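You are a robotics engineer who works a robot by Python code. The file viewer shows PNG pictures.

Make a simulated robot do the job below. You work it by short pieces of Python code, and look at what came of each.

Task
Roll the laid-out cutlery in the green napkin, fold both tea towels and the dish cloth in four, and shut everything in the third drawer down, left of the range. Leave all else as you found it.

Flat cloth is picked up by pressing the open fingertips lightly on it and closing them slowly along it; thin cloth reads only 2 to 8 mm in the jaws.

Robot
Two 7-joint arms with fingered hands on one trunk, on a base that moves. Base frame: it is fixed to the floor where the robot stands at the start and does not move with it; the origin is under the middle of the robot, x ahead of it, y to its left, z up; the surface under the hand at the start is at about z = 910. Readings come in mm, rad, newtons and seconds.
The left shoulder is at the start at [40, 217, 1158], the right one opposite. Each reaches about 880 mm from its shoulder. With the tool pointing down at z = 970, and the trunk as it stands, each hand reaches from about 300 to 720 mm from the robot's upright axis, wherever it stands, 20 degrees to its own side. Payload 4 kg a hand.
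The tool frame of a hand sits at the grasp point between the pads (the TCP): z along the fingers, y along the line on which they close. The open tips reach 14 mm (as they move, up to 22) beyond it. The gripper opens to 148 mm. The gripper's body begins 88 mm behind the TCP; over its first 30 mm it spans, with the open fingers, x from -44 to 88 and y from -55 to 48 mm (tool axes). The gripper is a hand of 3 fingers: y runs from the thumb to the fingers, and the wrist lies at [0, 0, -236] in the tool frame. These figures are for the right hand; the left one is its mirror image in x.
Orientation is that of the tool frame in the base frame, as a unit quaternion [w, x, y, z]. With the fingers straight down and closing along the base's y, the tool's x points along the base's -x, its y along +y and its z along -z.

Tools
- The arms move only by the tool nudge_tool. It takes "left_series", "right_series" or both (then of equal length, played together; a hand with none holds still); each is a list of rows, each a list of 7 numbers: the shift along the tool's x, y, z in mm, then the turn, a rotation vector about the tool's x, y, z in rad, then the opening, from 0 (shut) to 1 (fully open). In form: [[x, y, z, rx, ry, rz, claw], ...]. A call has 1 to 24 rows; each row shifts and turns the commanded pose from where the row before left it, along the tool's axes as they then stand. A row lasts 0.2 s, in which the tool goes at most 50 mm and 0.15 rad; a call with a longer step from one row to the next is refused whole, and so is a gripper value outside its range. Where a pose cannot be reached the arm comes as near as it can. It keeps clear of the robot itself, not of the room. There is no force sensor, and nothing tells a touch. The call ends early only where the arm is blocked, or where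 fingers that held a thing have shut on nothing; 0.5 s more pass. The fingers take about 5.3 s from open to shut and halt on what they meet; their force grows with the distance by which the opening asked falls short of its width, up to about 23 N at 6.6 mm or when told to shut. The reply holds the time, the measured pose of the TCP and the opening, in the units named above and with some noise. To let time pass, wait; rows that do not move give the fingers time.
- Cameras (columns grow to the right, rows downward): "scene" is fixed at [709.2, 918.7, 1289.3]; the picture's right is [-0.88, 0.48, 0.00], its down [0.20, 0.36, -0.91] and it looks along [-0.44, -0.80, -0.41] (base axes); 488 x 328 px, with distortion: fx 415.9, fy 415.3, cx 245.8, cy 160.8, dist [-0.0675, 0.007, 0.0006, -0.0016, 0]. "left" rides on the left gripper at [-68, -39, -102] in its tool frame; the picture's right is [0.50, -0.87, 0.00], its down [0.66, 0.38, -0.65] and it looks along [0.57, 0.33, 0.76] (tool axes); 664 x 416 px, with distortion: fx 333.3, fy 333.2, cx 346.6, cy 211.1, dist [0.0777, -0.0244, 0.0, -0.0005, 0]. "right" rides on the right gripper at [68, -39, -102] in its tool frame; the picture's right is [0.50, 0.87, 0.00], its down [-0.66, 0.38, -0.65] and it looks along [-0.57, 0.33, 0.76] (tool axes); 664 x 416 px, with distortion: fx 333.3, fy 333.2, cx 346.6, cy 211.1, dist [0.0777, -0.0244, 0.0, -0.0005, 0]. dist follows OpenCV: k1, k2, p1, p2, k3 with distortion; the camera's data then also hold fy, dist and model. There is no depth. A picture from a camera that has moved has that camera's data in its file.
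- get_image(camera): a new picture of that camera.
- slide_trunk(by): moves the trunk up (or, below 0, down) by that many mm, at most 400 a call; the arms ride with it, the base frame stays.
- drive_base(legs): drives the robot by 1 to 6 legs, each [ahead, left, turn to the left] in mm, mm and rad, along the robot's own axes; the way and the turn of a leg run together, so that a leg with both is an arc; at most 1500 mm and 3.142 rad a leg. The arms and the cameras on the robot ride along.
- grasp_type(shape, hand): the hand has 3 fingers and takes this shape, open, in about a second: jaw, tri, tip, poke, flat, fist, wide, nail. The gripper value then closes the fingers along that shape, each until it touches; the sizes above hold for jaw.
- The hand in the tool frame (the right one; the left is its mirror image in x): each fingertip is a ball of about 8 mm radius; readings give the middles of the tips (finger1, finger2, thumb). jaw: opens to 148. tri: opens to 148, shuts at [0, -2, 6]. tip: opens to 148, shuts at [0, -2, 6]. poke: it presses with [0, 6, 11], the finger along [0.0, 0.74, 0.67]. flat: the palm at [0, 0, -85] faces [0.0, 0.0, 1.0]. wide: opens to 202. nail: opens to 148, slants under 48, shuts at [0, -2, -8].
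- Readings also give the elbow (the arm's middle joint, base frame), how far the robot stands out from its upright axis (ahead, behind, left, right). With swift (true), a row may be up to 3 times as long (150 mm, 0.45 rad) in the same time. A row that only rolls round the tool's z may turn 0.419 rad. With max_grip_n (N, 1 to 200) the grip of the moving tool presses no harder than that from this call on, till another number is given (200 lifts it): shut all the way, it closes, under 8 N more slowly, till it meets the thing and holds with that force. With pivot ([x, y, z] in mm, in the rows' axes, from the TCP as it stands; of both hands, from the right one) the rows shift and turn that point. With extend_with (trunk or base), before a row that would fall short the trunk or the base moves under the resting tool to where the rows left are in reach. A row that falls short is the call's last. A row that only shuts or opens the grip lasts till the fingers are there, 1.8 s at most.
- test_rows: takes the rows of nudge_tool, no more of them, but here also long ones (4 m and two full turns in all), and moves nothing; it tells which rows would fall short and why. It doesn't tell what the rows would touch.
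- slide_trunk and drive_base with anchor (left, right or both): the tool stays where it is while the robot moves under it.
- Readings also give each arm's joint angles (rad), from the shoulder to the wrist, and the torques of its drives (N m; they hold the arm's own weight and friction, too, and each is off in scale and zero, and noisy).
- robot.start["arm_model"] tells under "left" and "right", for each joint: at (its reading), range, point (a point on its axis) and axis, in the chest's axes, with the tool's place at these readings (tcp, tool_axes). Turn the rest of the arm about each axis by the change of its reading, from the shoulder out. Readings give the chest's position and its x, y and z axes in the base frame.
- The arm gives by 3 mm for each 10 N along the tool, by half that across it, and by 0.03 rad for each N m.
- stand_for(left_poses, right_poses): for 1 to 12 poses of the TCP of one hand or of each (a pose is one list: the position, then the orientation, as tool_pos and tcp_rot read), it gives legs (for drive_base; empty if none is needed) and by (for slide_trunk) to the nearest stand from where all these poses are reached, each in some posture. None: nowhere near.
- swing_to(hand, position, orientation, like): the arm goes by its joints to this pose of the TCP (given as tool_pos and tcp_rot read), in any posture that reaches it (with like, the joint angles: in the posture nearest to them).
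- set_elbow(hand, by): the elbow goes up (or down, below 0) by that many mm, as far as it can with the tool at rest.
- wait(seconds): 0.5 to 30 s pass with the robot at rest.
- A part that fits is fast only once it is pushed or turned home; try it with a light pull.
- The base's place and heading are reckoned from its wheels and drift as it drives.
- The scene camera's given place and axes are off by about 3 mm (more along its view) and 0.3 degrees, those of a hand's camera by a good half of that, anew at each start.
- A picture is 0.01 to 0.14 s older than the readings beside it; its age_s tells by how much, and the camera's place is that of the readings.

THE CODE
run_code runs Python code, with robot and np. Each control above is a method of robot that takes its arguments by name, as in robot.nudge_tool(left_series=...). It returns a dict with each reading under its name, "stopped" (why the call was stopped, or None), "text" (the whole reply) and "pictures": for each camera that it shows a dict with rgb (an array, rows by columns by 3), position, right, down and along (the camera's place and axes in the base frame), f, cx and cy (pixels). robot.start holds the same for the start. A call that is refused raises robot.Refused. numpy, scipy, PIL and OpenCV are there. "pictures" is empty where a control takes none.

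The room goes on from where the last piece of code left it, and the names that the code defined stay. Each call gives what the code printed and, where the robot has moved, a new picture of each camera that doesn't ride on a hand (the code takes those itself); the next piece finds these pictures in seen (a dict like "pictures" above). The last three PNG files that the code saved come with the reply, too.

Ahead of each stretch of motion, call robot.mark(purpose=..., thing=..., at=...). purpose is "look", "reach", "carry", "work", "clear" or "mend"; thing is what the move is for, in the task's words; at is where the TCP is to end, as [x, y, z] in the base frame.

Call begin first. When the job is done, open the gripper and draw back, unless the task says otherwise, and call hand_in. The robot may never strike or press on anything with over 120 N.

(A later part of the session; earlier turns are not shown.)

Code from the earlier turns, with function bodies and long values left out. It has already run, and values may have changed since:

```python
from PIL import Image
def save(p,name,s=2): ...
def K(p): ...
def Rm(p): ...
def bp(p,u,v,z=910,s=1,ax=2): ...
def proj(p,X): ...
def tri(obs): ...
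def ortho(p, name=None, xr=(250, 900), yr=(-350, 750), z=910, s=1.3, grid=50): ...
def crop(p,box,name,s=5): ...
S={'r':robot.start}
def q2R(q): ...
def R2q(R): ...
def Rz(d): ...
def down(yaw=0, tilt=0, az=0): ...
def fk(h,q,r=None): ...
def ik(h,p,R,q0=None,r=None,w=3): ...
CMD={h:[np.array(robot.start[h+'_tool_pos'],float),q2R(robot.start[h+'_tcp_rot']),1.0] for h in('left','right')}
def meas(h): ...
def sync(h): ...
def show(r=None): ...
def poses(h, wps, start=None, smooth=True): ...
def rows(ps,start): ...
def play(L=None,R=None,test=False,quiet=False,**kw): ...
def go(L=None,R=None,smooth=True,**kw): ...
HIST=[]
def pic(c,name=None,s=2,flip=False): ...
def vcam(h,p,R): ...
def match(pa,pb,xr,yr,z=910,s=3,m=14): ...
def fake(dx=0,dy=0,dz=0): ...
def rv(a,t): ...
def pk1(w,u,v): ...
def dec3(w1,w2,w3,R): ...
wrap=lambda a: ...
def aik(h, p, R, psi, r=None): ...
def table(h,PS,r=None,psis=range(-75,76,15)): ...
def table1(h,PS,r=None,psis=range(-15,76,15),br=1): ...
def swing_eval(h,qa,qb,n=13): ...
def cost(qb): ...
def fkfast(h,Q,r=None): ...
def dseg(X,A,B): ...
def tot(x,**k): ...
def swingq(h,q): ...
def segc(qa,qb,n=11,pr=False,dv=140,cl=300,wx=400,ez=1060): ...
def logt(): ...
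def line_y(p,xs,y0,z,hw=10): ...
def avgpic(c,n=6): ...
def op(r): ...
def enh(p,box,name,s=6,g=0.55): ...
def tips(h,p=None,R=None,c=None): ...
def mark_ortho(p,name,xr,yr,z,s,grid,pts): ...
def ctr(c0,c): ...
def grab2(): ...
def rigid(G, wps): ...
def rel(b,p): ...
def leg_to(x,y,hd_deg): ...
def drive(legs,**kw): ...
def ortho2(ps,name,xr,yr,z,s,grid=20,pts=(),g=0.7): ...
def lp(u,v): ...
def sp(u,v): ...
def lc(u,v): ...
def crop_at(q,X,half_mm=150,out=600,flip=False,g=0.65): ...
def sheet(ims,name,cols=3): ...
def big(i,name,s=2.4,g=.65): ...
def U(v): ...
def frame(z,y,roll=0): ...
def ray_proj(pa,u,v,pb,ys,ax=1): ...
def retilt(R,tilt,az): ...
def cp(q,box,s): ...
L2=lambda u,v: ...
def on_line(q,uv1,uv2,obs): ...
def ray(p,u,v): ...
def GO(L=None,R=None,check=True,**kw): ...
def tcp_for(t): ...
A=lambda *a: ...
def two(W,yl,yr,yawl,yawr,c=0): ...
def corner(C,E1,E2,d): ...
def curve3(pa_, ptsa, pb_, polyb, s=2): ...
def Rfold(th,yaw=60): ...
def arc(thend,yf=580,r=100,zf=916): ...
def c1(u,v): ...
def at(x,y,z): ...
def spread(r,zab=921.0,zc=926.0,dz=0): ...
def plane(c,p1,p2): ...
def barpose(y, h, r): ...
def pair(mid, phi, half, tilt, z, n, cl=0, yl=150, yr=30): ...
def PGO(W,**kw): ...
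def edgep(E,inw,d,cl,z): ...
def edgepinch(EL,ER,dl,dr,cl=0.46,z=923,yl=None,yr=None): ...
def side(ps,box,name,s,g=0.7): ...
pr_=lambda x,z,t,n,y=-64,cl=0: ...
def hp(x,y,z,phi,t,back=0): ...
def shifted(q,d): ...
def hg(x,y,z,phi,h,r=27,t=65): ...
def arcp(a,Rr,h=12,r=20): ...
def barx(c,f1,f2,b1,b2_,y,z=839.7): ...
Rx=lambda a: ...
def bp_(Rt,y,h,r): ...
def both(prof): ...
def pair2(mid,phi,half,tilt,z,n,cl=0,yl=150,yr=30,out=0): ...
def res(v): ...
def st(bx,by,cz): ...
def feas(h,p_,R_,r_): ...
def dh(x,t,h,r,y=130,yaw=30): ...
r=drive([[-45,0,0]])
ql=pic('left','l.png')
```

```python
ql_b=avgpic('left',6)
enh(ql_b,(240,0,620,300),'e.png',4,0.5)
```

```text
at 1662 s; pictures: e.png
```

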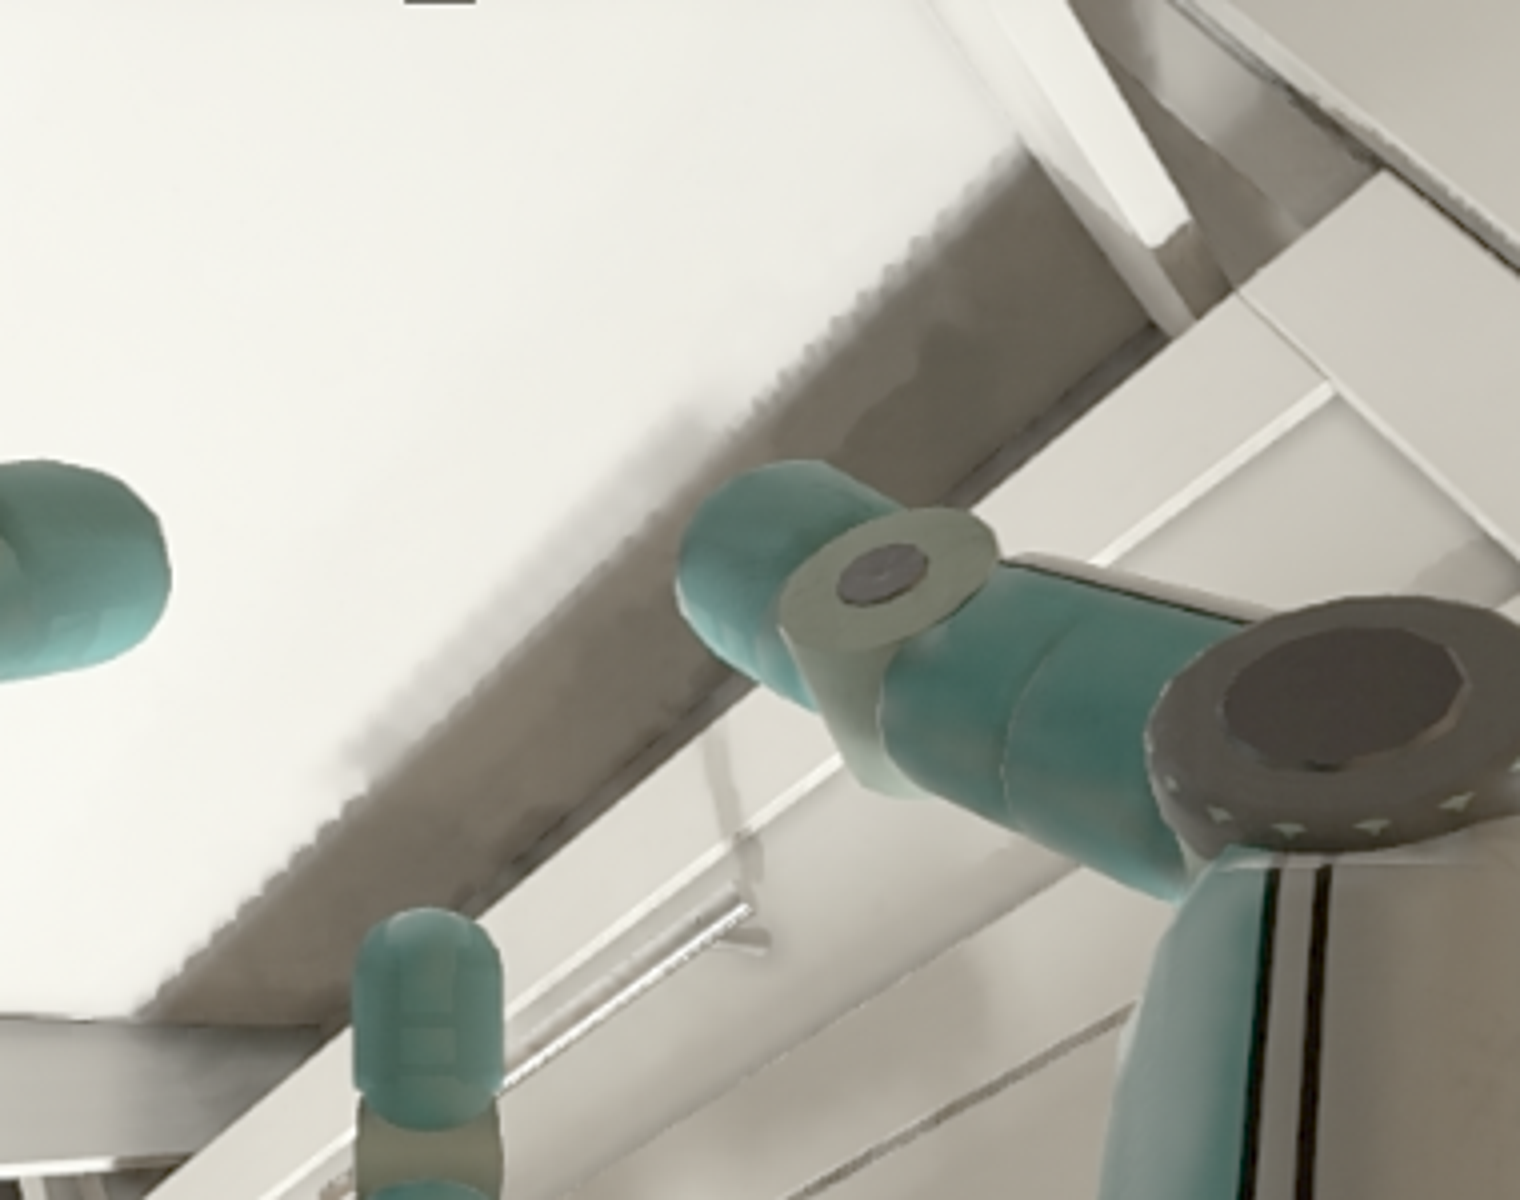

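```python
def E4(u,v): return (240+(u+.5)/4-.5,(v+.5)/4-.5)
print(ql_b['position'])
for z in (465,475,485,495):
    print(z,[np.round(bp(ql_b,*E4(u,v),z)[:2]).tolist() for u,v in [(1150,325),(1030,150),(500,875),(325,1025),(140,1017),(0,1013)]])
# front's top edge and inner box front
for z in (596,):
    print(z,[np.round(bp(ql_b,u,v,z,2)[:2]).tolist() for u,v in [(335,0),(405,0),(190,303),(262,310),(17,693),(57,690)]])
for z in (550,560,570,580):
    print('side top',z,[np.round(bp(ql_b,u,v,z,2)[:2]).tolist() for u,v in [(1057,123),(1075,108),(978,0),(1013,0),(365,590),(365,597),(530,578),(530,585)]])
print('2nd drawer front corners',[np.round(bp(ql_b,u,v,355,2,ax=0)).tolist() for u,v in [(1170,86),(515,632)]])
```

```text
[-11.5 360.  797.2]
465 [[577.0, 394.0], [433.0, 395.0], [578.0, -7.0], [579.0, -175.0], [436.0, -172.0], [351.0, -173.0]]
475 [[559.0, 393.0], [419.0, 394.0], [560.0, 4.0], [561.0, -159.0], [423.0, -156.0], [340.0, -156.0]]
485 [[541.0, 392.0], [406.0, 393.0], [542.0, 15.0], [544.0, -143.0], [409.0, -140.0], [329.0, -140.0]]
495 [[524.0, 391.0], [393.0, 392.0], [525.0, 26.0], [526.0, -127.0], [396.0, -124.0], [318.0, -124.0]]
596 [[42.0, 276.0], [56.0, 285.0], [38.0, 160.0], [57.0, 164.0], [39.0, -172.0], [55.0, -175.0]]
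side top 550 [[393.0, 397.0], [394.0, 407.0], [271.0, 397.0], [288.0, 407.0], [228.0, -168.0], [234.0, -182.0], [383.0, -166.0], [393.0, -182.0]]
side top 560 [[377.0, 395.0], [377.0, 405.0], [260.0, 395.0], [276.0, 405.0], [219.0, -147.0], [224.0, -160.0], [367.0, -145.0], [376.0, -160.0]]
side top 570 [[360.0, 394.0], [361.0, 403.0], [248.0, 394.0], [264.0, 404.0], [209.0, -126.0], [214.0, -138.0], [351.0, -123.0], [360.0, -138.0]]
side top 580 [[344.0, 392.0], [345.0, 402.0], [237.0, 392.0], [252.0, 402.0], [199.0, -104.0], [204.0, -116.0], [335.0, -102.0], [344.0, -116.0]]
2nd drawer front corners [[355.0, 432.0, 599.0], [355.0, -170.0, 600.0]]
at 1662 s; pictures: none, as the robot has not moved
```

```python
robot.mark(purpose='work',thing='third drawer down, left of the range',at=[-42,131,516])
r=drive([[-48,0,0]]); print(r.get('cut short'), r['right_joint torques'], r['right_fingertips'])
CMD['right'][2]=0; CMD['left'][2]=0.38
ql=pic('left','l.png'); qr=pic('right','r.png')
```

```text
L [ 32.8 300.1 729.9] err [0. 0. 0.] [0. 0. 0.] w 55.2 q [ 1.77  0.59 -1.68  2.15 -2.48  1.79  2.26] elb [-118.0, 576.0, 961.0]
R [-40.8 131.3 515.9] err [0. 0. 0.] [0. 0. 0.] w 16.6 q [ 1.65  0.11 -2.36  2.16 -2.87  1.48  3.02] elb [-64.0, -54.0, 907.0]
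t 1664.0 stopped None base [-471.3, 181.3, -0.001] chest [-467.4, 180.4, 898.1]
None [13.84, 0.0, 4.35, 2.0, -0.05, 0.04, 0.19] [[13.6, 7.1, 3.9], [-6.0, -0.8, 0.3], [0.0, -9.3, 2.5]]
at 1664 s; pictures: scene, l.png, r.png
```

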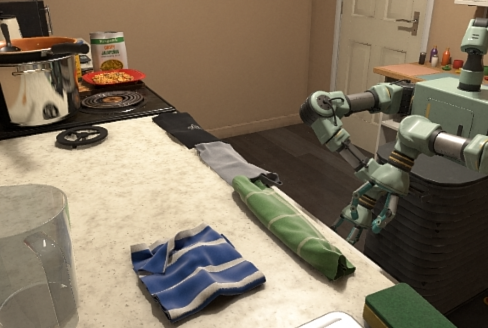

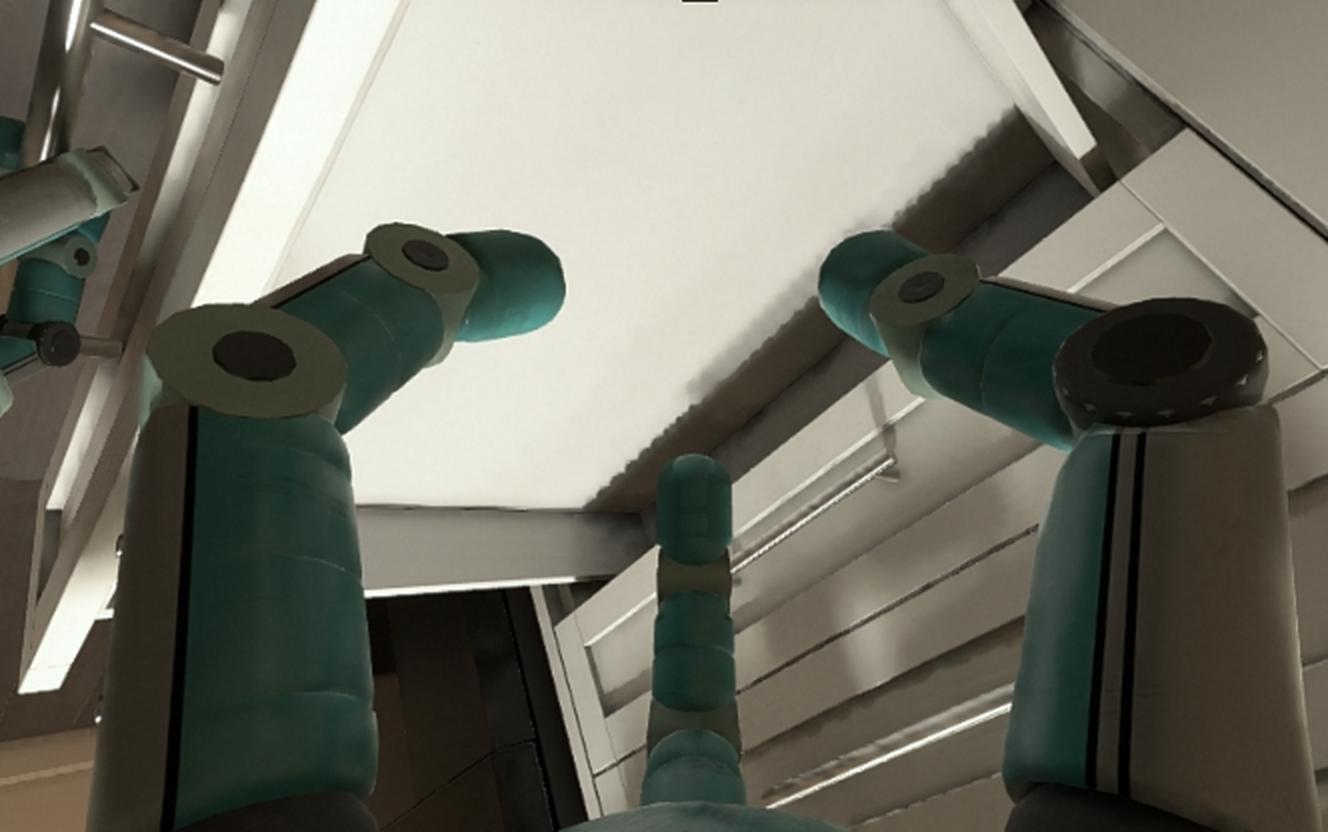

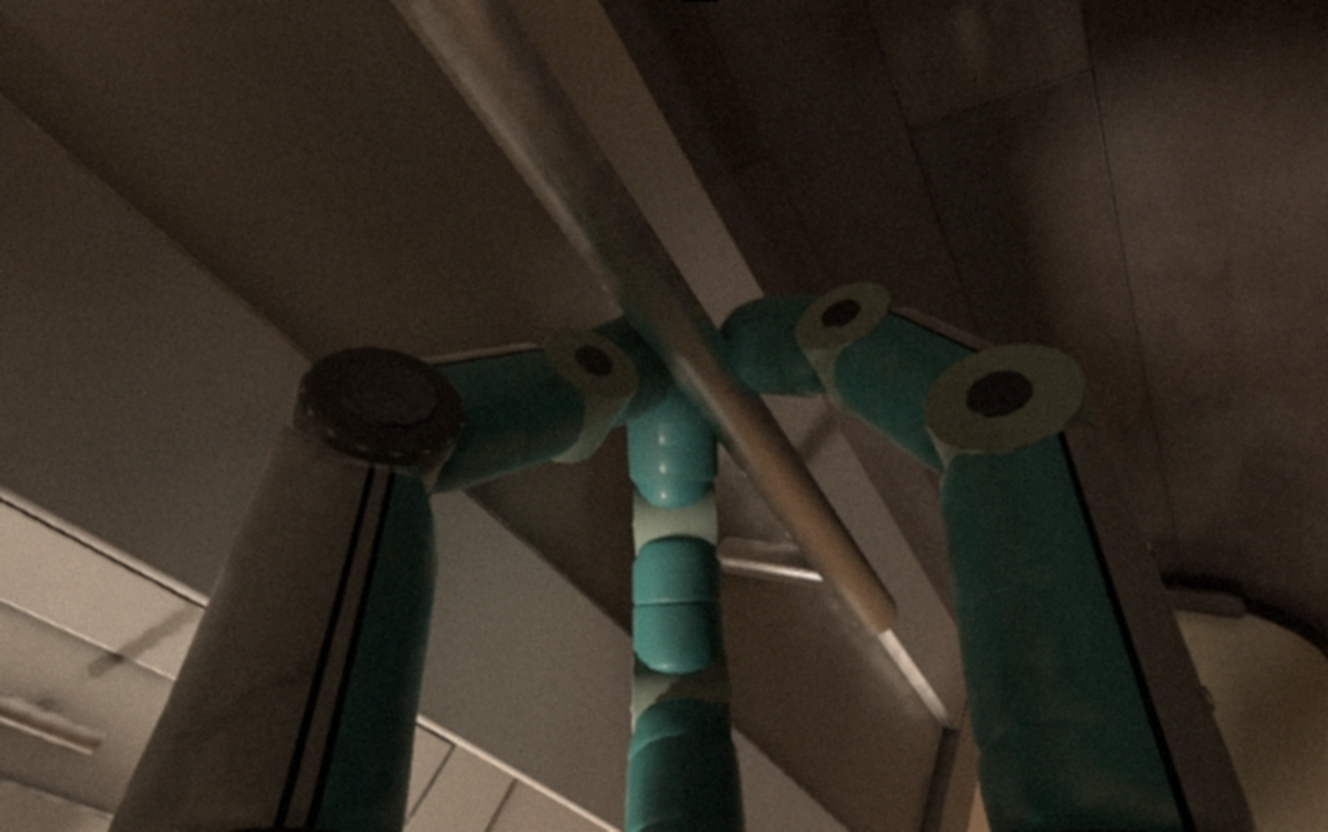

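```python
def toolpose(cam,p):
    sx=1 if cam=='right' else -1
    M=np.array([[0.50,0.87*sx,0.0],[-0.66*sx,0.38,-0.65],[-0.57*sx,0.33,0.76]]).T
    C=np.array([p['right'],p['down'],p['along']]).T
    u_,s_,vt=np.linalg.svd(C@np.linalg.inv(M)); Rt=u_@vt
    return np.array(p['position'])-Rt@A(68*sx,-39,-102),Rt
last={}
for i,(cam,p) in enumerate(HIST):
    if cam=='scene': continue
    t_,Rt=toolpose(cam,p); tl=np.degrees(np.arccos(-Rt[2,2]))
    if tl>40 and t_[2]>850 and t_[0]<420:
        k=(cam,tuple(np.round(t_/3)))
        if last.get(cam)!=k: print(i,cam,np.round(t_),round(tl),np.round(Rt[:,2],2))
        last[cam]=k
```

```text
239 left [413. 513. 984.] 58 [ 0.15 -0.83 -0.53]
247 left [408. 541. 985.] 58 [ 0.15 -0.83 -0.53]
250 left [405. 559. 994.] 58 [ 0.15 -0.83 -0.53]
253 left [ 401.  580. 1003.] 58 [ 0.15 -0.83 -0.53]
285 left [396. 236. 977.] 45 [ 0.07 -0.7  -0.71]
792 left [312.  51. 927.] 42 [ 0.67 -0.   -0.74]
793 right [ 310. -177.  925.] 42 [ 0.67 -0.   -0.74]
at 1664 s; pictures: none, as the robot has not moved
```

```python
last={}
for i,(cam,p) in enumerate(HIST):
    if cam=='scene' or i<740: continue
    t_,Rt=toolpose(cam,p); tl=np.degrees(np.arccos(-Rt[2,2]))
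    k=(cam,tuple(np.round(t_/3)))
    if last.get(cam)!=k: print(i,cam,np.round(t_),round(tl),np.round(Rt[:,2],2))
    last[cam]=k
Image.fromarray(np.concatenate([np.asarray(HIST[792][1]['rgb']),np.asarray(HIST[793][1]['rgb'])],1)).save('h.png')
```

```text
741 left [545. 432. 954.] 25 [-0.   -0.42 -0.91]
743 left [524. 467. 959.] 25 [-0.   -0.42 -0.91]
745 right [ 428.   50. 1080.] 0 [ 0.01  0.01 -1.  ]
746 left [561. 511. 930.] 8 [ 0.05 -0.12 -0.99]
748 left [566. 499. 928.] 3 [ 0.02 -0.05 -1.  ]
750 left [ 569.  481. 1012.] 0 [ 0. -0. -1.]
753 left [ 178. -370. 1012.] 0 [ 0.   -0.01 -1.  ]
754 right [ 182. -731. 1010.] 0 [ 0.  0. -1.]
757 left [ 251. -436.  897.] 20 [ 0.34  0.   -0.94]
758 right [ 250. -601.  897.] 20 [ 0.34  0.   -0.94]
759 left [ 266. -437.  849.] 20 [ 0.34  0.   -0.94]
760 right [ 265. -597.  848.] 20 [ 0.34  0.   -0.94]
761 left [ 253. -438.  868.] 20 [ 0.34 -0.   -0.94]
762 right [ 252. -597.  868.] 20 [ 0.34  0.   -0.94]
763 left [ 255. -440.  901.] 20 [ 0.34 -0.   -0.94]
764 right [ 253. -595.  901.] 20 [ 0.34  0.   -0.94]
765 left [ 241. -461. 1151.] 20 [ 0.34 -0.   -0.94]
766 right [ 241. -617. 1150.] 20 [ 0.34  0.   -0.94]
769 left [381.  72. 933.] 25 [ 0.3  0.3 -0.9]
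770 right [490. -39. 933.] 25 [ 0.3   0.31 -0.9 ]
772 left [591. 176. 991.] 0 [ 0.  0. -1.]
773 right [430.  10. 990.] 0 [ 0.  0. -1.]
775 left [581. 171. 925.] 0 [-0.  0. -1.]
776 right [428.  12. 925.] 0 [ 0.  0. -1.]
778 left [580. 171. 950.] 0 [-0. -0. -1.]
779 right [428.  12. 950.] 0 [-0.  0. -1.]
781 left [ 582.  173. 1036.] 0 [-0.  0. -1.]
782 right [ 425.   10. 1036.] 0 [-0.  0. -1.]
784 left [ 443.   46. 1052.] 30 [ 0.5   0.01 -0.86]
785 right [ 444. -179. 1051.] 30 [ 0.5   0.   -0.87]
789 left [ 435.   50. 1028.] 52 [ 0.79  0.   -0.61]
790 right [ 435. -176. 1026.] 52 [ 0.79  0.   -0.61]
792 left [312.  51. 927.] 42 [ 0.67 -0.   -0.74]
793 right [ 310. -177.  925.] 42 [ 0.67 -0.   -0.74]
795 left [300.  87. 992.] 25 [ 0.43  0.   -0.91]
796 right [ 298. -195.  990.] 25 [ 0.42  0.   -0.91]
799 right [ 433. -245. 1172.] 65 [ 0.63  0.66 -0.42]
801 right [ 491. -193. 1151.] 65 [ 0.58  0.7  -0.42]
805 right [ 487. -197. 1148.] 65 [ 0.58  0.7  -0.42]
807 right [ 477. -223. 1153.] 65 [ 0.58  0.7  -0.42]
809 right [ 606. -120. 1155.] 65 [ 0.86  0.3  -0.42]
812 right [ 626. -122. 1152.] 65 [ 0.87  0.27 -0.42]
814 right [ 614.  -85. 1151.] 65 [ 0.85  0.31 -0.42]
817 left [ 237. -616.  991.] 8 [ 0.14  0.   -0.99]
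818 right [ 233. -878.  991.] 8 [ 0.14 -0.   -0.99]
819 left [ 271. -689.  849.] 21 [ 0.34 -0.09 -0.93]
820 right [ 270. -825.  849.] 21 [ 0.35  0.1  -0.93]
821 left [ 259. -692.  895.] 21 [ 0.34 -0.09 -0.94]
822 right [ 258. -822.  895.] 21 [ 0.35  0.1  -0.93]
824 left [419. 177. 934.] 26 [ 0.37  0.23 -0.9 ]
825 right [512.  83. 933.] 26 [ 0.23  0.37 -0.9 ]
827 left [607. 276. 986.] 0 [-0.  0. -1.]
828 right [461. 123. 986.] 0 [ 0.  0. -1.]
830 left [580. 255. 954.] 0 [ 0.  0. -1.]
831 right [462. 126. 954.] 0 [-0.  0. -1.]
833 left [ 582.  256. 1029.] 0 [ 0. -0. -1.]
834 right [ 461.  125. 1027.] 0 [-0.  0. -1.]
836 left [ 481.  271. 1024.] 26 [ 0.44 -0.   -0.9 ]
837 right [ 480.   91. 1023.] 26 [ 0.44 -0.   -0.9 ]
839 left [317. 269. 927.] 38 [ 0.62 -0.   -0.79]
840 right [316.  91. 926.] 38 [ 0.62  0.   -0.79]
842 left [275. 289. 986.] 28 [ 0.47 -0.   -0.88]
843 right [274.  80. 985.] 28 [ 0.47  0.   -0.88]
845 left [126. 300. 731.] 28 [ 0.47 -0.   -0.88]
846 right [285. 141. 601.] 32 [ 0.53 -0.   -0.85]
848 right [279. 131. 517.] 29 [ 0.49  0.   -0.87]
850 right [ 50. 132. 517.] 30 [ 0.5  -0.01 -0.87]
856 left [ 81. 300. 731.] 28 [ 0.47 -0.   -0.88]
857 right [  6. 131. 517.] 30 [ 0.5  -0.01 -0.87]
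859 left [ 33. 301. 731.] 28 [ 0.47  0.   -0.88]
860 right [-41. 132. 517.] 30 [ 0.5  -0.   -0.87]
Traceback (most recent call last):
  File "code504", line 8, in <module>
    Image.fromarray(np.concatenate([np.asarray(HIST[792][1]['rgb']),np.asarray(HIST[793][1]['rgb'])],1)).save('h.png')
    ~~~~~~~~~~~~~~~^^^^^^^^^^^^^^^^^^^^^^^^^^^^^^^^^^^^^^^^^^^^^^^^^^^^^^^^^^^^^^^^^^^^^^^^^^^^^^^^^^^^^
TypeError: Cannot handle this data type: (1, 1, 3), <f8
at 1664 s; pictures: none, as the robot has not moved
```

```python
for bx,by in [(-370,60),(-350,80)]:
    s_=st(bx,by,898); print(bx,by)
    for nm,w in [('grey pick',pair2((313,182),0,75,55,916,1)),('grey hover',pair2((255,182),0,75,50,960,1)),('black pick',pair2((313,-56),0,90,55,916,1)),
                 ('lift',pair2((280,182),0,75,35,1030,1)),('start',pair2((300,20),0,90,25,590,1)),('end',pair2((120,20),0,75,20,508,1)),('mid',pair2((220,20),0,75,25,800,1))]:
        print(' ',nm,feas('left',w[0][0],w[0][1],s_),feas('right',w[1][0],w[1][1],s_))
p0=CMD['right'][0].copy(); Rr=down(30,30,0); zt=Rr[:,2]; ex=A(np.cos(np.radians(30)),0,np.sin(np.radians(30)))
wl,wr=pair2((155,302),0,75,48,965,9,cl=0.3)
WR=[(p0+ex*2.5,Rr,0.26,6),(p0+ex*2.5-zt*34,Rr,0.26,2),(p0+A(-12,0,125),down(30,26,0),0.28,3),wr]
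WL=[(None,None,None,6),(None,None,None,2),(A(60,330,790),down(155,30,0),0.35,3),wl]
go(L=WL,R=WR,test=True)
```

```text
-370 60
  grey pick ((-10, np.float64(0.15), np.float64(-2.7), np.float64(1.6)), (40, np.float64(0.19), np.float64(-2.1), np.float64(2.2))) ((-40, np.float64(0.17), np.float64(2.7), np.float64(1.1)), (70, np.float64(0.11), np.float64(-1.7), np.float64(2.4)))
  grey hover ((-20, np.float64(0.06), np.float64(-2.8), np.float64(1.3)), (40, np.float64(0.19), np.float64(-1.9), np.float64(2.0))) ((-40, np.float64(0.21), np.float64(2.5), np.float64(0.8)), (80, np.float64(0.06), np.float64(-1.3), np.float64(2.2)))
  black pick ((-40, np.float64(0.16), np.float64(2.7), np.float64(1.1)), (70, np.float64(0.09), np.float64(-1.7), np.float64(2.4))) ((-10, np.float64(0.16), np.float64(-2.7), np.float64(1.6)), (40, np.float64(0.18), np.float64(-2.1), np.float64(2.2)))
  lift ((-20, np.float64(0.19), np.float64(-2.7), np.float64(0.9)), (50, np.float64(0.1), np.float64(-1.2), np.float64(1.2))) ((-10, np.float64(0.13), np.float64(-2.7), np.float64(1.1)), (70, np.float64(0.12), np.float64(-1.1), np.float64(1.2)))
  start ((-10, np.float64(0.21), np.float64(-2.6), np.float64(1.6)), (50, np.float64(0.13), np.float64(-1.7), np.float64(2.1))) ((-20, np.float64(0.07), np.float64(-2.8), np.float64(1.4)), (50, np.float64(0.09), np.float64(-1.7), np.float64(2.1)))
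  end ((0, np.float64(0.08), np.float64(-2.8), np.float64(2.2)), (50, np.float64(0.08), np.float64(-2.3), np.float64(2.9))) ((0, np.float64(0.06), np.float64(-2.8), np.float64(2.1)), (40, np.float64(0.16), np.float64(-2.5), np.float64(2.7)))
  mid ((-10, np.float64(0.21), np.float64(-2.7), np.float64(1.5)), (60, np.float64(0.13), np.float64(-1.3), np.float64(2.0))) ((-10, np.float64(0.28), np.float64(-2.6), np.float64(1.5)), (50, np.float64(0.16), np.float64(-1.5), np.float64(1.9)))
-350 80
  grey pick ((-10, np.float64(0.09), np.float64(-2.8), np.float64(1.6)), (50, np.float64(0.06), np.float64(-2.1), np.float64(2.4))) ((-40, np.float64(0.24), np.float64(2.6), np.float64(1.1)), (70, np.float64(0.11), np.float64(-1.8), np.float64(2.5)))
  grey hover ((-10, np.float64(0.2), np.float64(-2.7), np.float64(1.5)), (50, np.float64(0.07), np.float64(-1.8), np.float64(2.2))) ((-30, np.float64(0.18), np.float64(2.6), np.float64(1.0)), (80, np.float64(0.06), np.float64(-1.4), np.float64(2.3)))
  black pick ((-40, np.float64(0.25), np.float64(2.6), np.float64(1.1)), (70, np.float64(0.13), np.float64(-1.8), np.float64(2.5))) ((-10, np.float64(0.18), np.float64(-2.7), np.float64(1.6)), (40, np.float64(0.13), np.float64(-2.1), np.float64(2.3)))
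  lift ((-20, np.float64(0.14), np.float64(-2.7), np.float64(0.9)), (50, np.float64(0.13), np.float64(-1.2), np.float64(1.3))) ((-40, np.float64(0.14), np.float64(2.7), np.float64(0.7)), (70, np.float64(0.14), np.float64(-1.1), np.float64(1.4)))
  start ((-10, np.float64(0.17), np.float64(-2.7), np.float64(1.7)), (50, np.float64(0.14), np.float64(-1.7), np.float64(2.2))) ((-10, np.float64(0.21), np.float64(-2.7), np.float64(1.6)), (50, np.float64(0.07), np.float64(-1.8), np.float64(2.2)))
  end ((-40, np.float64(0.06), np.float64(2.8), np.float64(1.4)), (40, np.float64(0.16), np.float64(-2.4), np.float64(2.8))) ((10, np.float64(0.12), np.float64(-2.7), np.float64(2.2)), (40, np.float64(0.14), np.float64(-2.6), np.float64(2.8)))
  mid ((-10, np.float64(0.18), np.float64(-2.7), np.float64(1.6)), (60, np.float64(0.17), np.float64(-1.4), np.float64(2.1))) ((-10, np.float64(0.29), np.float64(-2.6), np.float64(1.5)), (50, np.float64(0.13), np.float64(-1.5), np.float64(2.0)))
left rows 20 max step 29.8 0.036
right rows 20 max step 57.6 0.043
every row is in reach
left fingertips at the last pose, as now bent (base frame): [[135.0, 377.0, 935.0], [171.0, 346.0, 975.0], [171.0, 408.0, 975.0]]
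right fingertips at the last pose, as now bent (base frame): [[149.0, 226.0, 951.0], [160.0, 228.0, 969.0], [161.0, 217.0, 967.0]]
at 1664 s; pictures: scene
```

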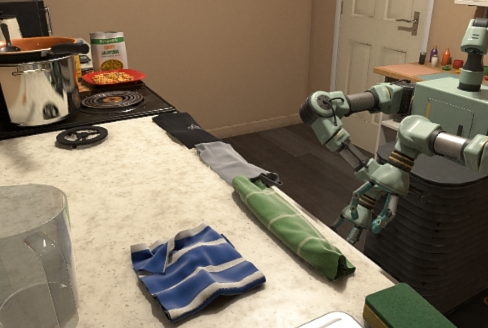

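```python
ql_c=avgpic('left',4)
robot.mark(purpose='clear',thing='third drawer down, left of the range',at=[30,160,760])
WR=[(p0+ex*2.5,Rr,0.26,6),(p0+ex*2.5-zt*34,Rr,0.26,2),(p0+A(-12,0,125),down(30,26,0),0.28,3),(A(30,160,760),down(30,32,0),0.3,4)]
WL=[(None,None,None,8),(A(85,345,830),down(154,36,0),0.33,7)]
GO(L=WL,R=WR)
ql=avgpic('left',4); qr=avgpic('right',6); save(ql,'l.png'); save(qr,'r.png')
```

```text
L [ 85.1 345.5 830.2] err [0.1 0.5 0.2] [ 0.2 -0.1 -0.2] w 49.0 q [ 1.95  0.69 -1.65  2.03 -2.4   1.74  1.94] elb [-152.0, 607.0, 1008.0]
R [ 30.4 159.7 759.1] err [ 0.4 -0.3 -0.9] [-0.1  0.4 -0.2] w 43.2 q [ 2.01  0.28 -1.87  2.06 -2.3   1.59  2.41] elb [-102.0, -107.0, 1045.0]
t 1668.2 stopped None base [-471.1, 181.3, -0.001] chest [-466.9, 180.5, 898.4]
at 1668 s; pictures: scene, l.png, r.png
```

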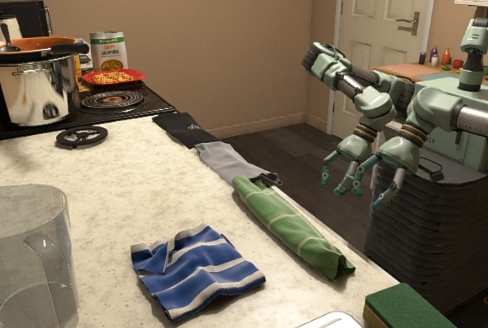

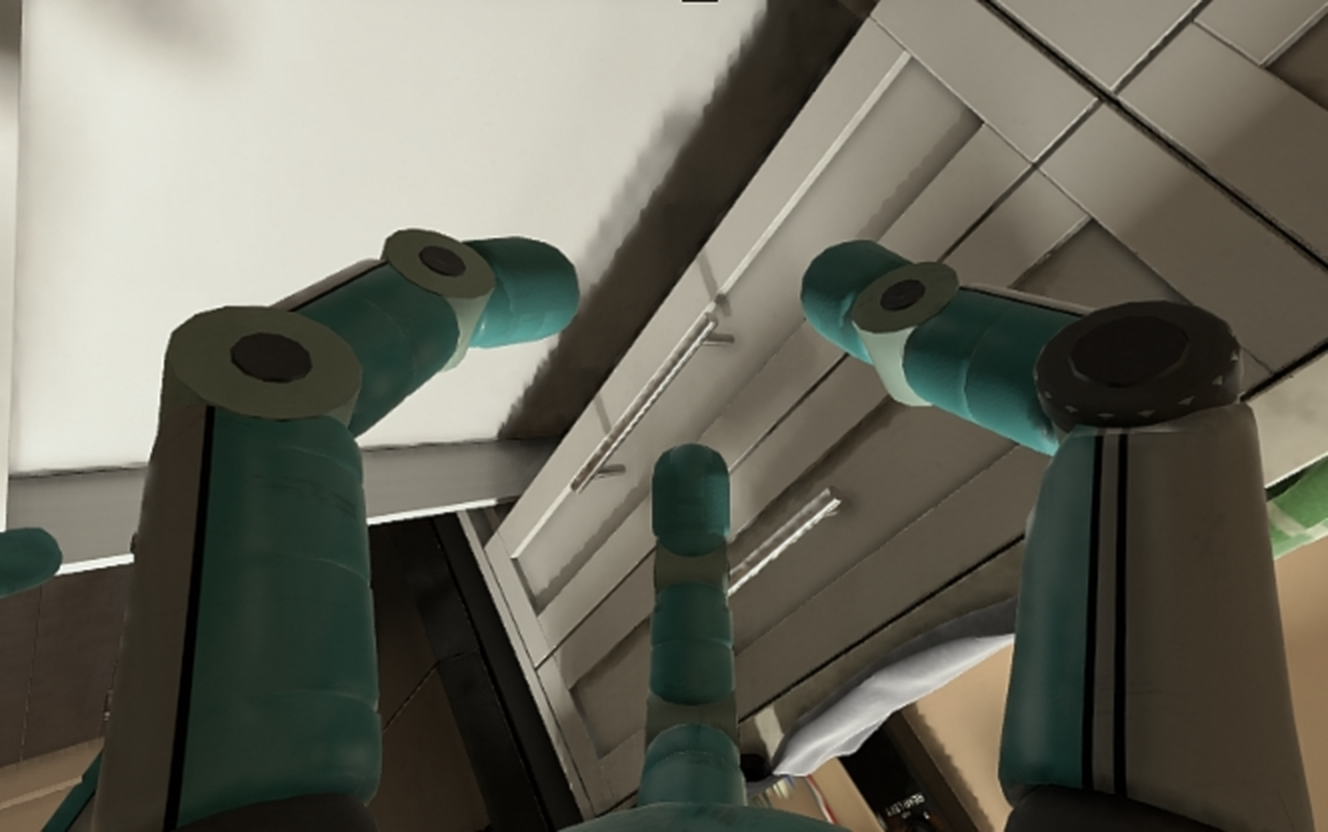

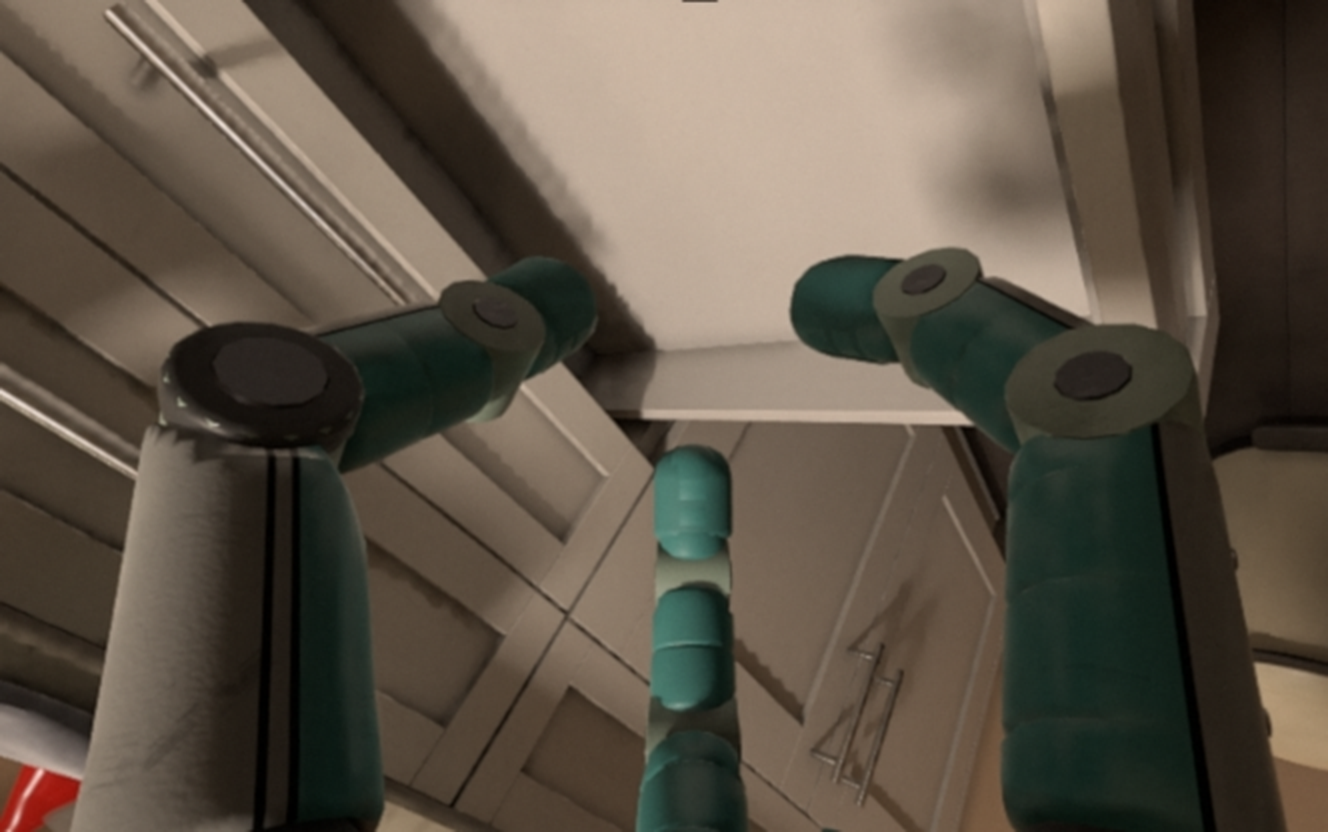

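```python
qr_d,ql_d=qr,ql
# left junction seen by right cam and (earlier) left cam
print('shadow corner',tri([(qr,657,351,2),(ql_c,1013,104,2)]),'back corner',tri([(qr,598,357,2),(ql_c,1057,161,2)]))
for z in (475,480,485,490,495):
    print(z,'L junction',np.round(bp(qr,740,345,z,2)[:2]),np.round(bp(ql_c,1013,104,z,2)[:2]),'R junction',np.round(bp(ql,420,446,z,2)[:2]),np.round(bp(ql_c,480,508,z,2)[:2]),'front junction',np.round(bp(qr,1050,100,z,2)[:2]),np.round(bp(qr,1088,290,z,2)[:2]))
print('L wall top',tri([(qr,641,414,2),(ql_c,1088,152,2)]))
for z in (565,575,596):
    print(z,'front box top inner',np.round(bp(qr,1108,0,z,2)[:2]),np.round(bp(qr,1148,320,z,2)[:2]),'left cam',np.round(bp(ql,20,0,z,2)[:2]),np.round(bp(ql,8,470,z,2)[:2]), 'outer',np.round(bp(qr,1195,0,z,2)[:2]))
```

```text
shadow corner (array([406.93, 394.12, 480.99]), [3.4, 3.4]) back corner (array([496.69, 394.98, 484.64]), [1.2, 1.2])
475 L junction [315. 402.] [410. 394.] R junction [ 329. -161.] [ 294. -159.] front junction [ 44. 263.] [ 45. 381.]
480 L junction [310. 398.] [402. 394.] R junction [ 325. -154.] [ 289. -151.] front junction [ 42. 260.] [ 43. 377.]
485 L junction [305. 393.] [395. 393.] R junction [ 321. -147.] [ 283. -143.] front junction [ 41. 258.] [ 42. 373.]
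490 L junction [299. 389.] [388. 393.] R junction [ 317. -140.] [ 278. -134.] front junction [ 40. 255.] [ 41. 369.]
495 L junction [294. 385.] [381. 392.] R junction [ 313. -133.] [ 272. -126.] front junction [ 38. 253.] [ 39. 365.]
L wall top (array([382.99, 401.69, 557.58]), [1.0, 1.0])
565 front box top inner [ -3. 193.] [ -0. 327.] left cam [ 22. 242.] [ 23. -30.] outer [-23. 202.]
575 front box top inner [ -5. 189.] [ -2. 318.] left cam [ 21. 247.] [ 22. -17.] outer [-25. 198.]
596 front box top inner [ -9. 181.] [ -7. 299.] left cam [ 19. 258.] [20. 12.] outer [-27. 189.]
at 1668 s; pictures: none, as the robot has not moved
```

```python
robot.mark(purpose='reach',thing='grey tea towel',at=[255,182,955])
cl={h:CMD[h][2] for h in CMD}
r=drive([leg_to(-370,60,0)]); print(r.get('cut short'))
for h in cl: CMD[h][2]=cl[h]
PGO([pair2((250,182),0,76,50,955,9,cl=0.34)])
ql=avgpic('left',4); qr=avgpic('right',6); save(ql,'l.png'); save(qr,'r.png')
```

```text
L [188.  227.  829.3] err [0. 0. 0.] [0. 0. 0.] w 49.0 q [ 1.95  0.69 -1.65  2.03 -2.4   1.74  1.94] elb [-50.0, 489.0, 1007.0]
R [133.6  41.2 759.1] err [0. 0. 0.] [0. 0. 0.] w 43.2 q [ 2.01  0.28 -1.87  2.06 -2.31  1.59  2.41] elb [1.0, -225.0, 1045.0]
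t 1670.0 stopped None base [-368.4, 62.4, 0.006] chest [-364.1, 61.3, 898.4]
None
L [249.2 258.9 955.4] err [-0.8  0.9  0.4] [-0.1  0.1  0.2] w 49.2 q [ 2.08  0.7  -1.59  1.82 -2.41  1.66  1.69] elb [-71.0, 493.0, 1044.0]
R [249.  106.4 955.8] err [-1.   0.4  0.8] [-0.2 -0.1 -0.2] w 49.0 q [ 2.23  0.09 -1.81  1.5  -2.24  1.56  2.06] elb [-33.0, -156.0, 1118.0]
t 1672.4 stopped None base [-368.5, 62.4, 0.006] chest [-364.6, 62.2, 898.6]
at 1672 s; pictures: scene, l.png, r.png
```

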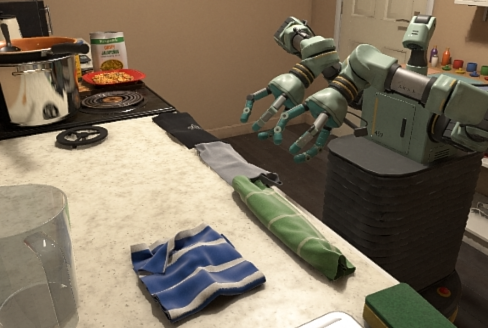

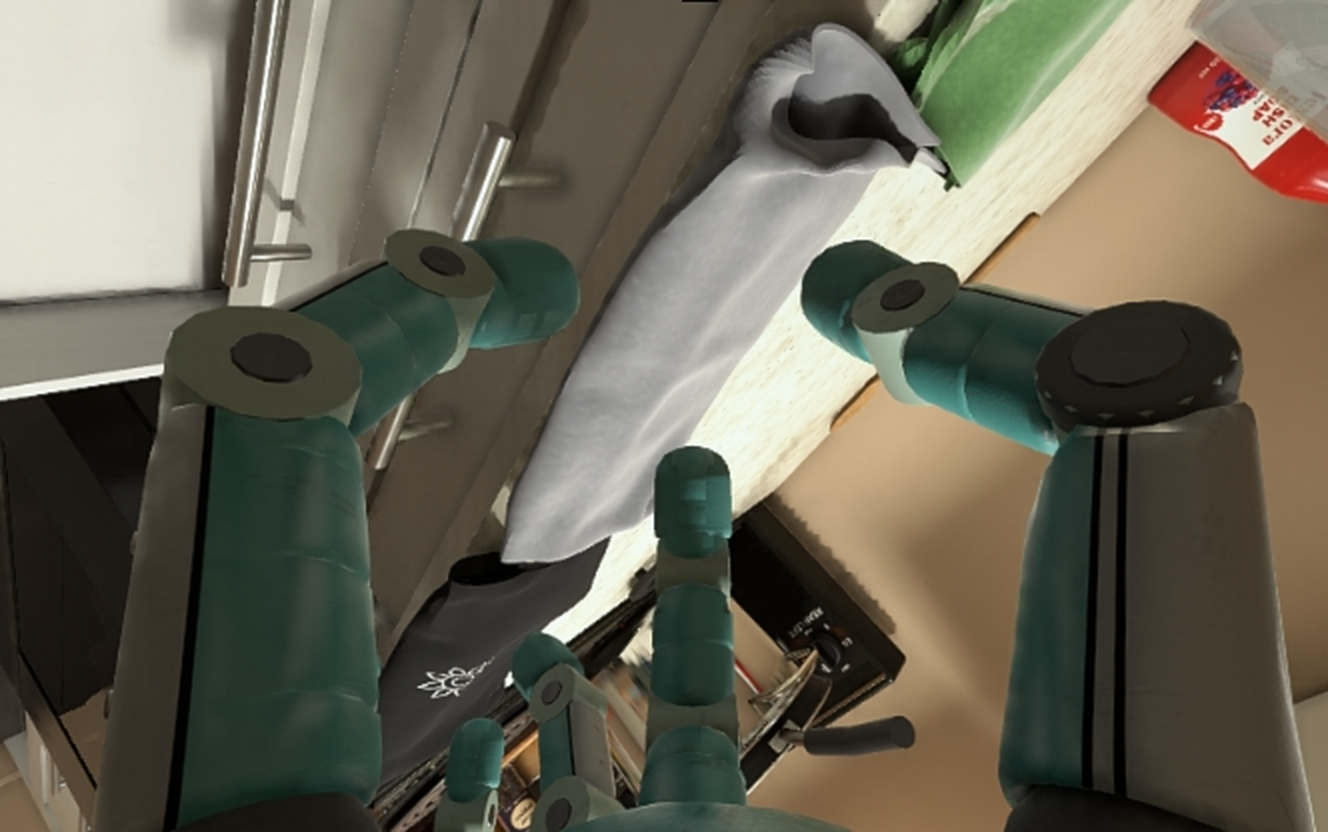

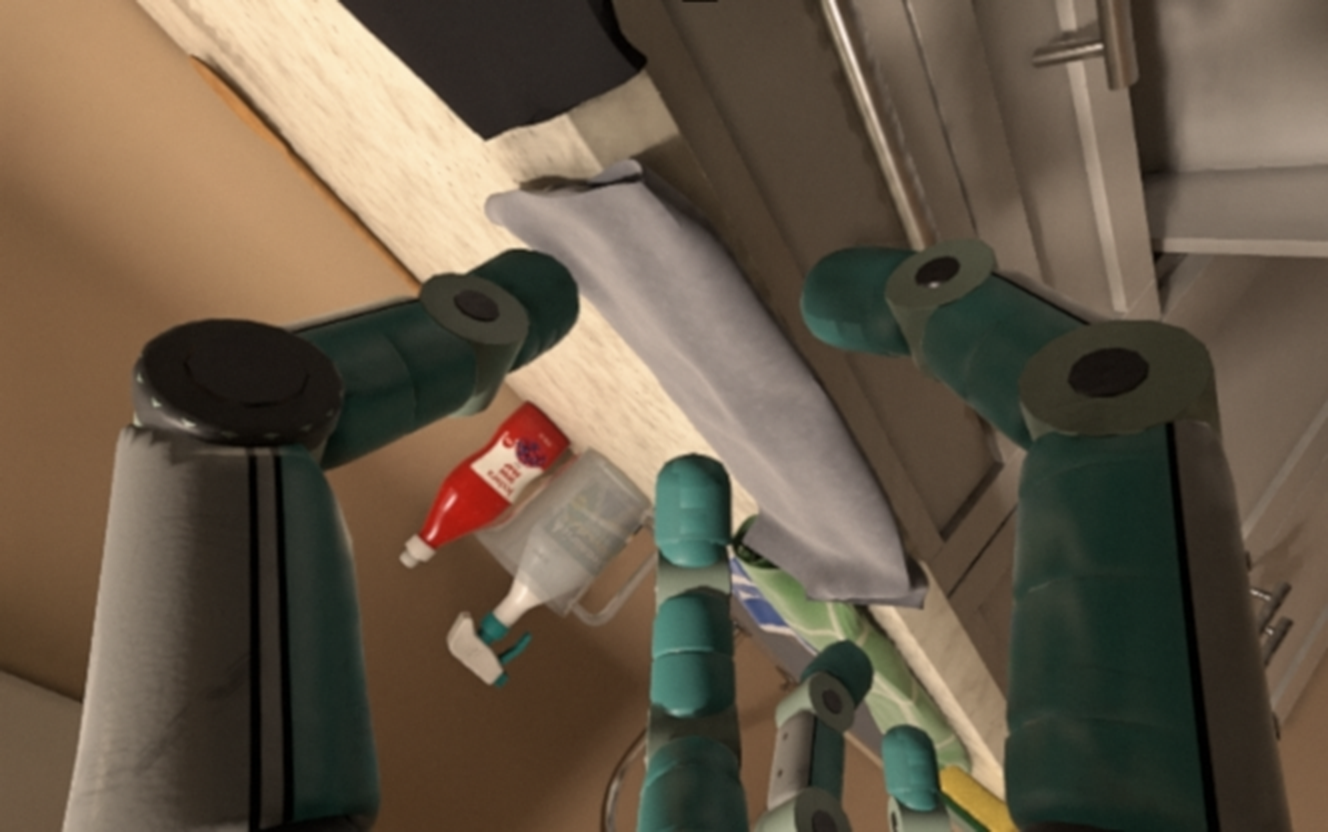

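```python
print(ql['position'],qr['position'])
print('R corner',tri([(ql,503,560,2),(qr,640,176,2)]))
print('L tip',tri([(ql,828,25,2),(qr,922,605,2)]))
print('L flare',tri([(ql,835,173,2),(qr,808,597,2)]))
print('black L corner',tri([(ql,450,572,2),(qr,646,65,2)]))
print('counter edge',np.round(bp(qr,572,115,912,2)),np.round(bp(qr,598,165,912,2)),np.round(bp(qr,930,610,912,2)),'bottom',np.round(bp(qr,648,72,332,2,ax=0)))
print('handles',tri([(ql,383,468,2),(qr,830,0,2)]), tri([(ql,234,286,2),(qr,1122,88,2)]))
for z in (905,915,925):
    print(z,[np.round(bp(ql,u,v,z,2)[:2]).tolist() for u,v in [(503,558),(540,440),(590,330),(650,240),(740,150),(750,80)]])
    print(z,[np.round(bp(qr,u,v,z,2)[:2]).tolist() for u,v in [(642,176),(700,235),(780,330),(850,440),(895,530),(912,585)]])
# from below (earlier view)
o,n=np.array(ql_d['position']),None
print(o,[np.round(bp(ql_d,u,v,310,2,ax=0)).tolist() for u,v in [(775,772),(820,765),(860,735),(900,700),(960,665),(1010,638)]])
side=None
enh(ql,(230,0,500,300),'e1.png',4,0.8); enh(qr,(230,60,480,320),'e2.png',4,0.7)
```

```text
[145.8 326.9 991.9] [145.   39.5 992.1]
R corner (array([310.23,  89.65, 913.09]), [0.1, 0.1])
L tip (array([306.69, 314.06, 910.7 ]), [1.0, 1.0])
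L flare (array([332.03, 286.86, 933.5 ]), [8.4, 8.4])
black L corner (array([301.14,  68.92, 900.2 ]), [0.7, 0.7])
counter edge [329.  71. 912.] [332.  86. 912.] [298. 307. 912.] bottom [332.  76. 883.]
handles (array([295.01,  85.02, 849.07]), [0.8, 0.8]) (array([255.89, 146.61, 799.71]), [0.1, 0.1])
905 [[326.0, 68.0], [300.0, 164.0], [292.0, 218.0], [297.0, 250.0], [315.0, 279.0], [301.0, 296.0]]
905 [[326.0, 95.0], [314.0, 115.0], [301.0, 150.0], [297.0, 201.0], [302.0, 259.0], [314.0, 311.0]]
915 [[305.0, 98.0], [282.0, 182.0], [276.0, 230.0], [279.0, 259.0], [295.0, 285.0], [283.0, 300.0]]
915 [[305.0, 89.0], [295.0, 106.0], [283.0, 137.0], [279.0, 183.0], [284.0, 234.0], [294.0, 279.0]]
925 [[284.0, 128.0], [264.0, 201.0], [259.0, 243.0], [262.0, 268.0], [276.0, 290.0], [265.0, 303.0]]
925 [[285.0, 82.0], [275.0, 98.0], [265.0, 125.0], [262.0, 164.0], [266.0, 208.0], [275.0, 248.0]]
[-10.1 410.9 887.7] [[310.0, 91.0, 912.0], [310.0, 124.0, 920.0], [310.0, 159.0, 917.0], [310.0, 193.0, 912.0], [310.0, 233.0, 911.0], [310.0, 262.0, 911.0]]
at 1672 s; pictures: e1.png, e2.png
```

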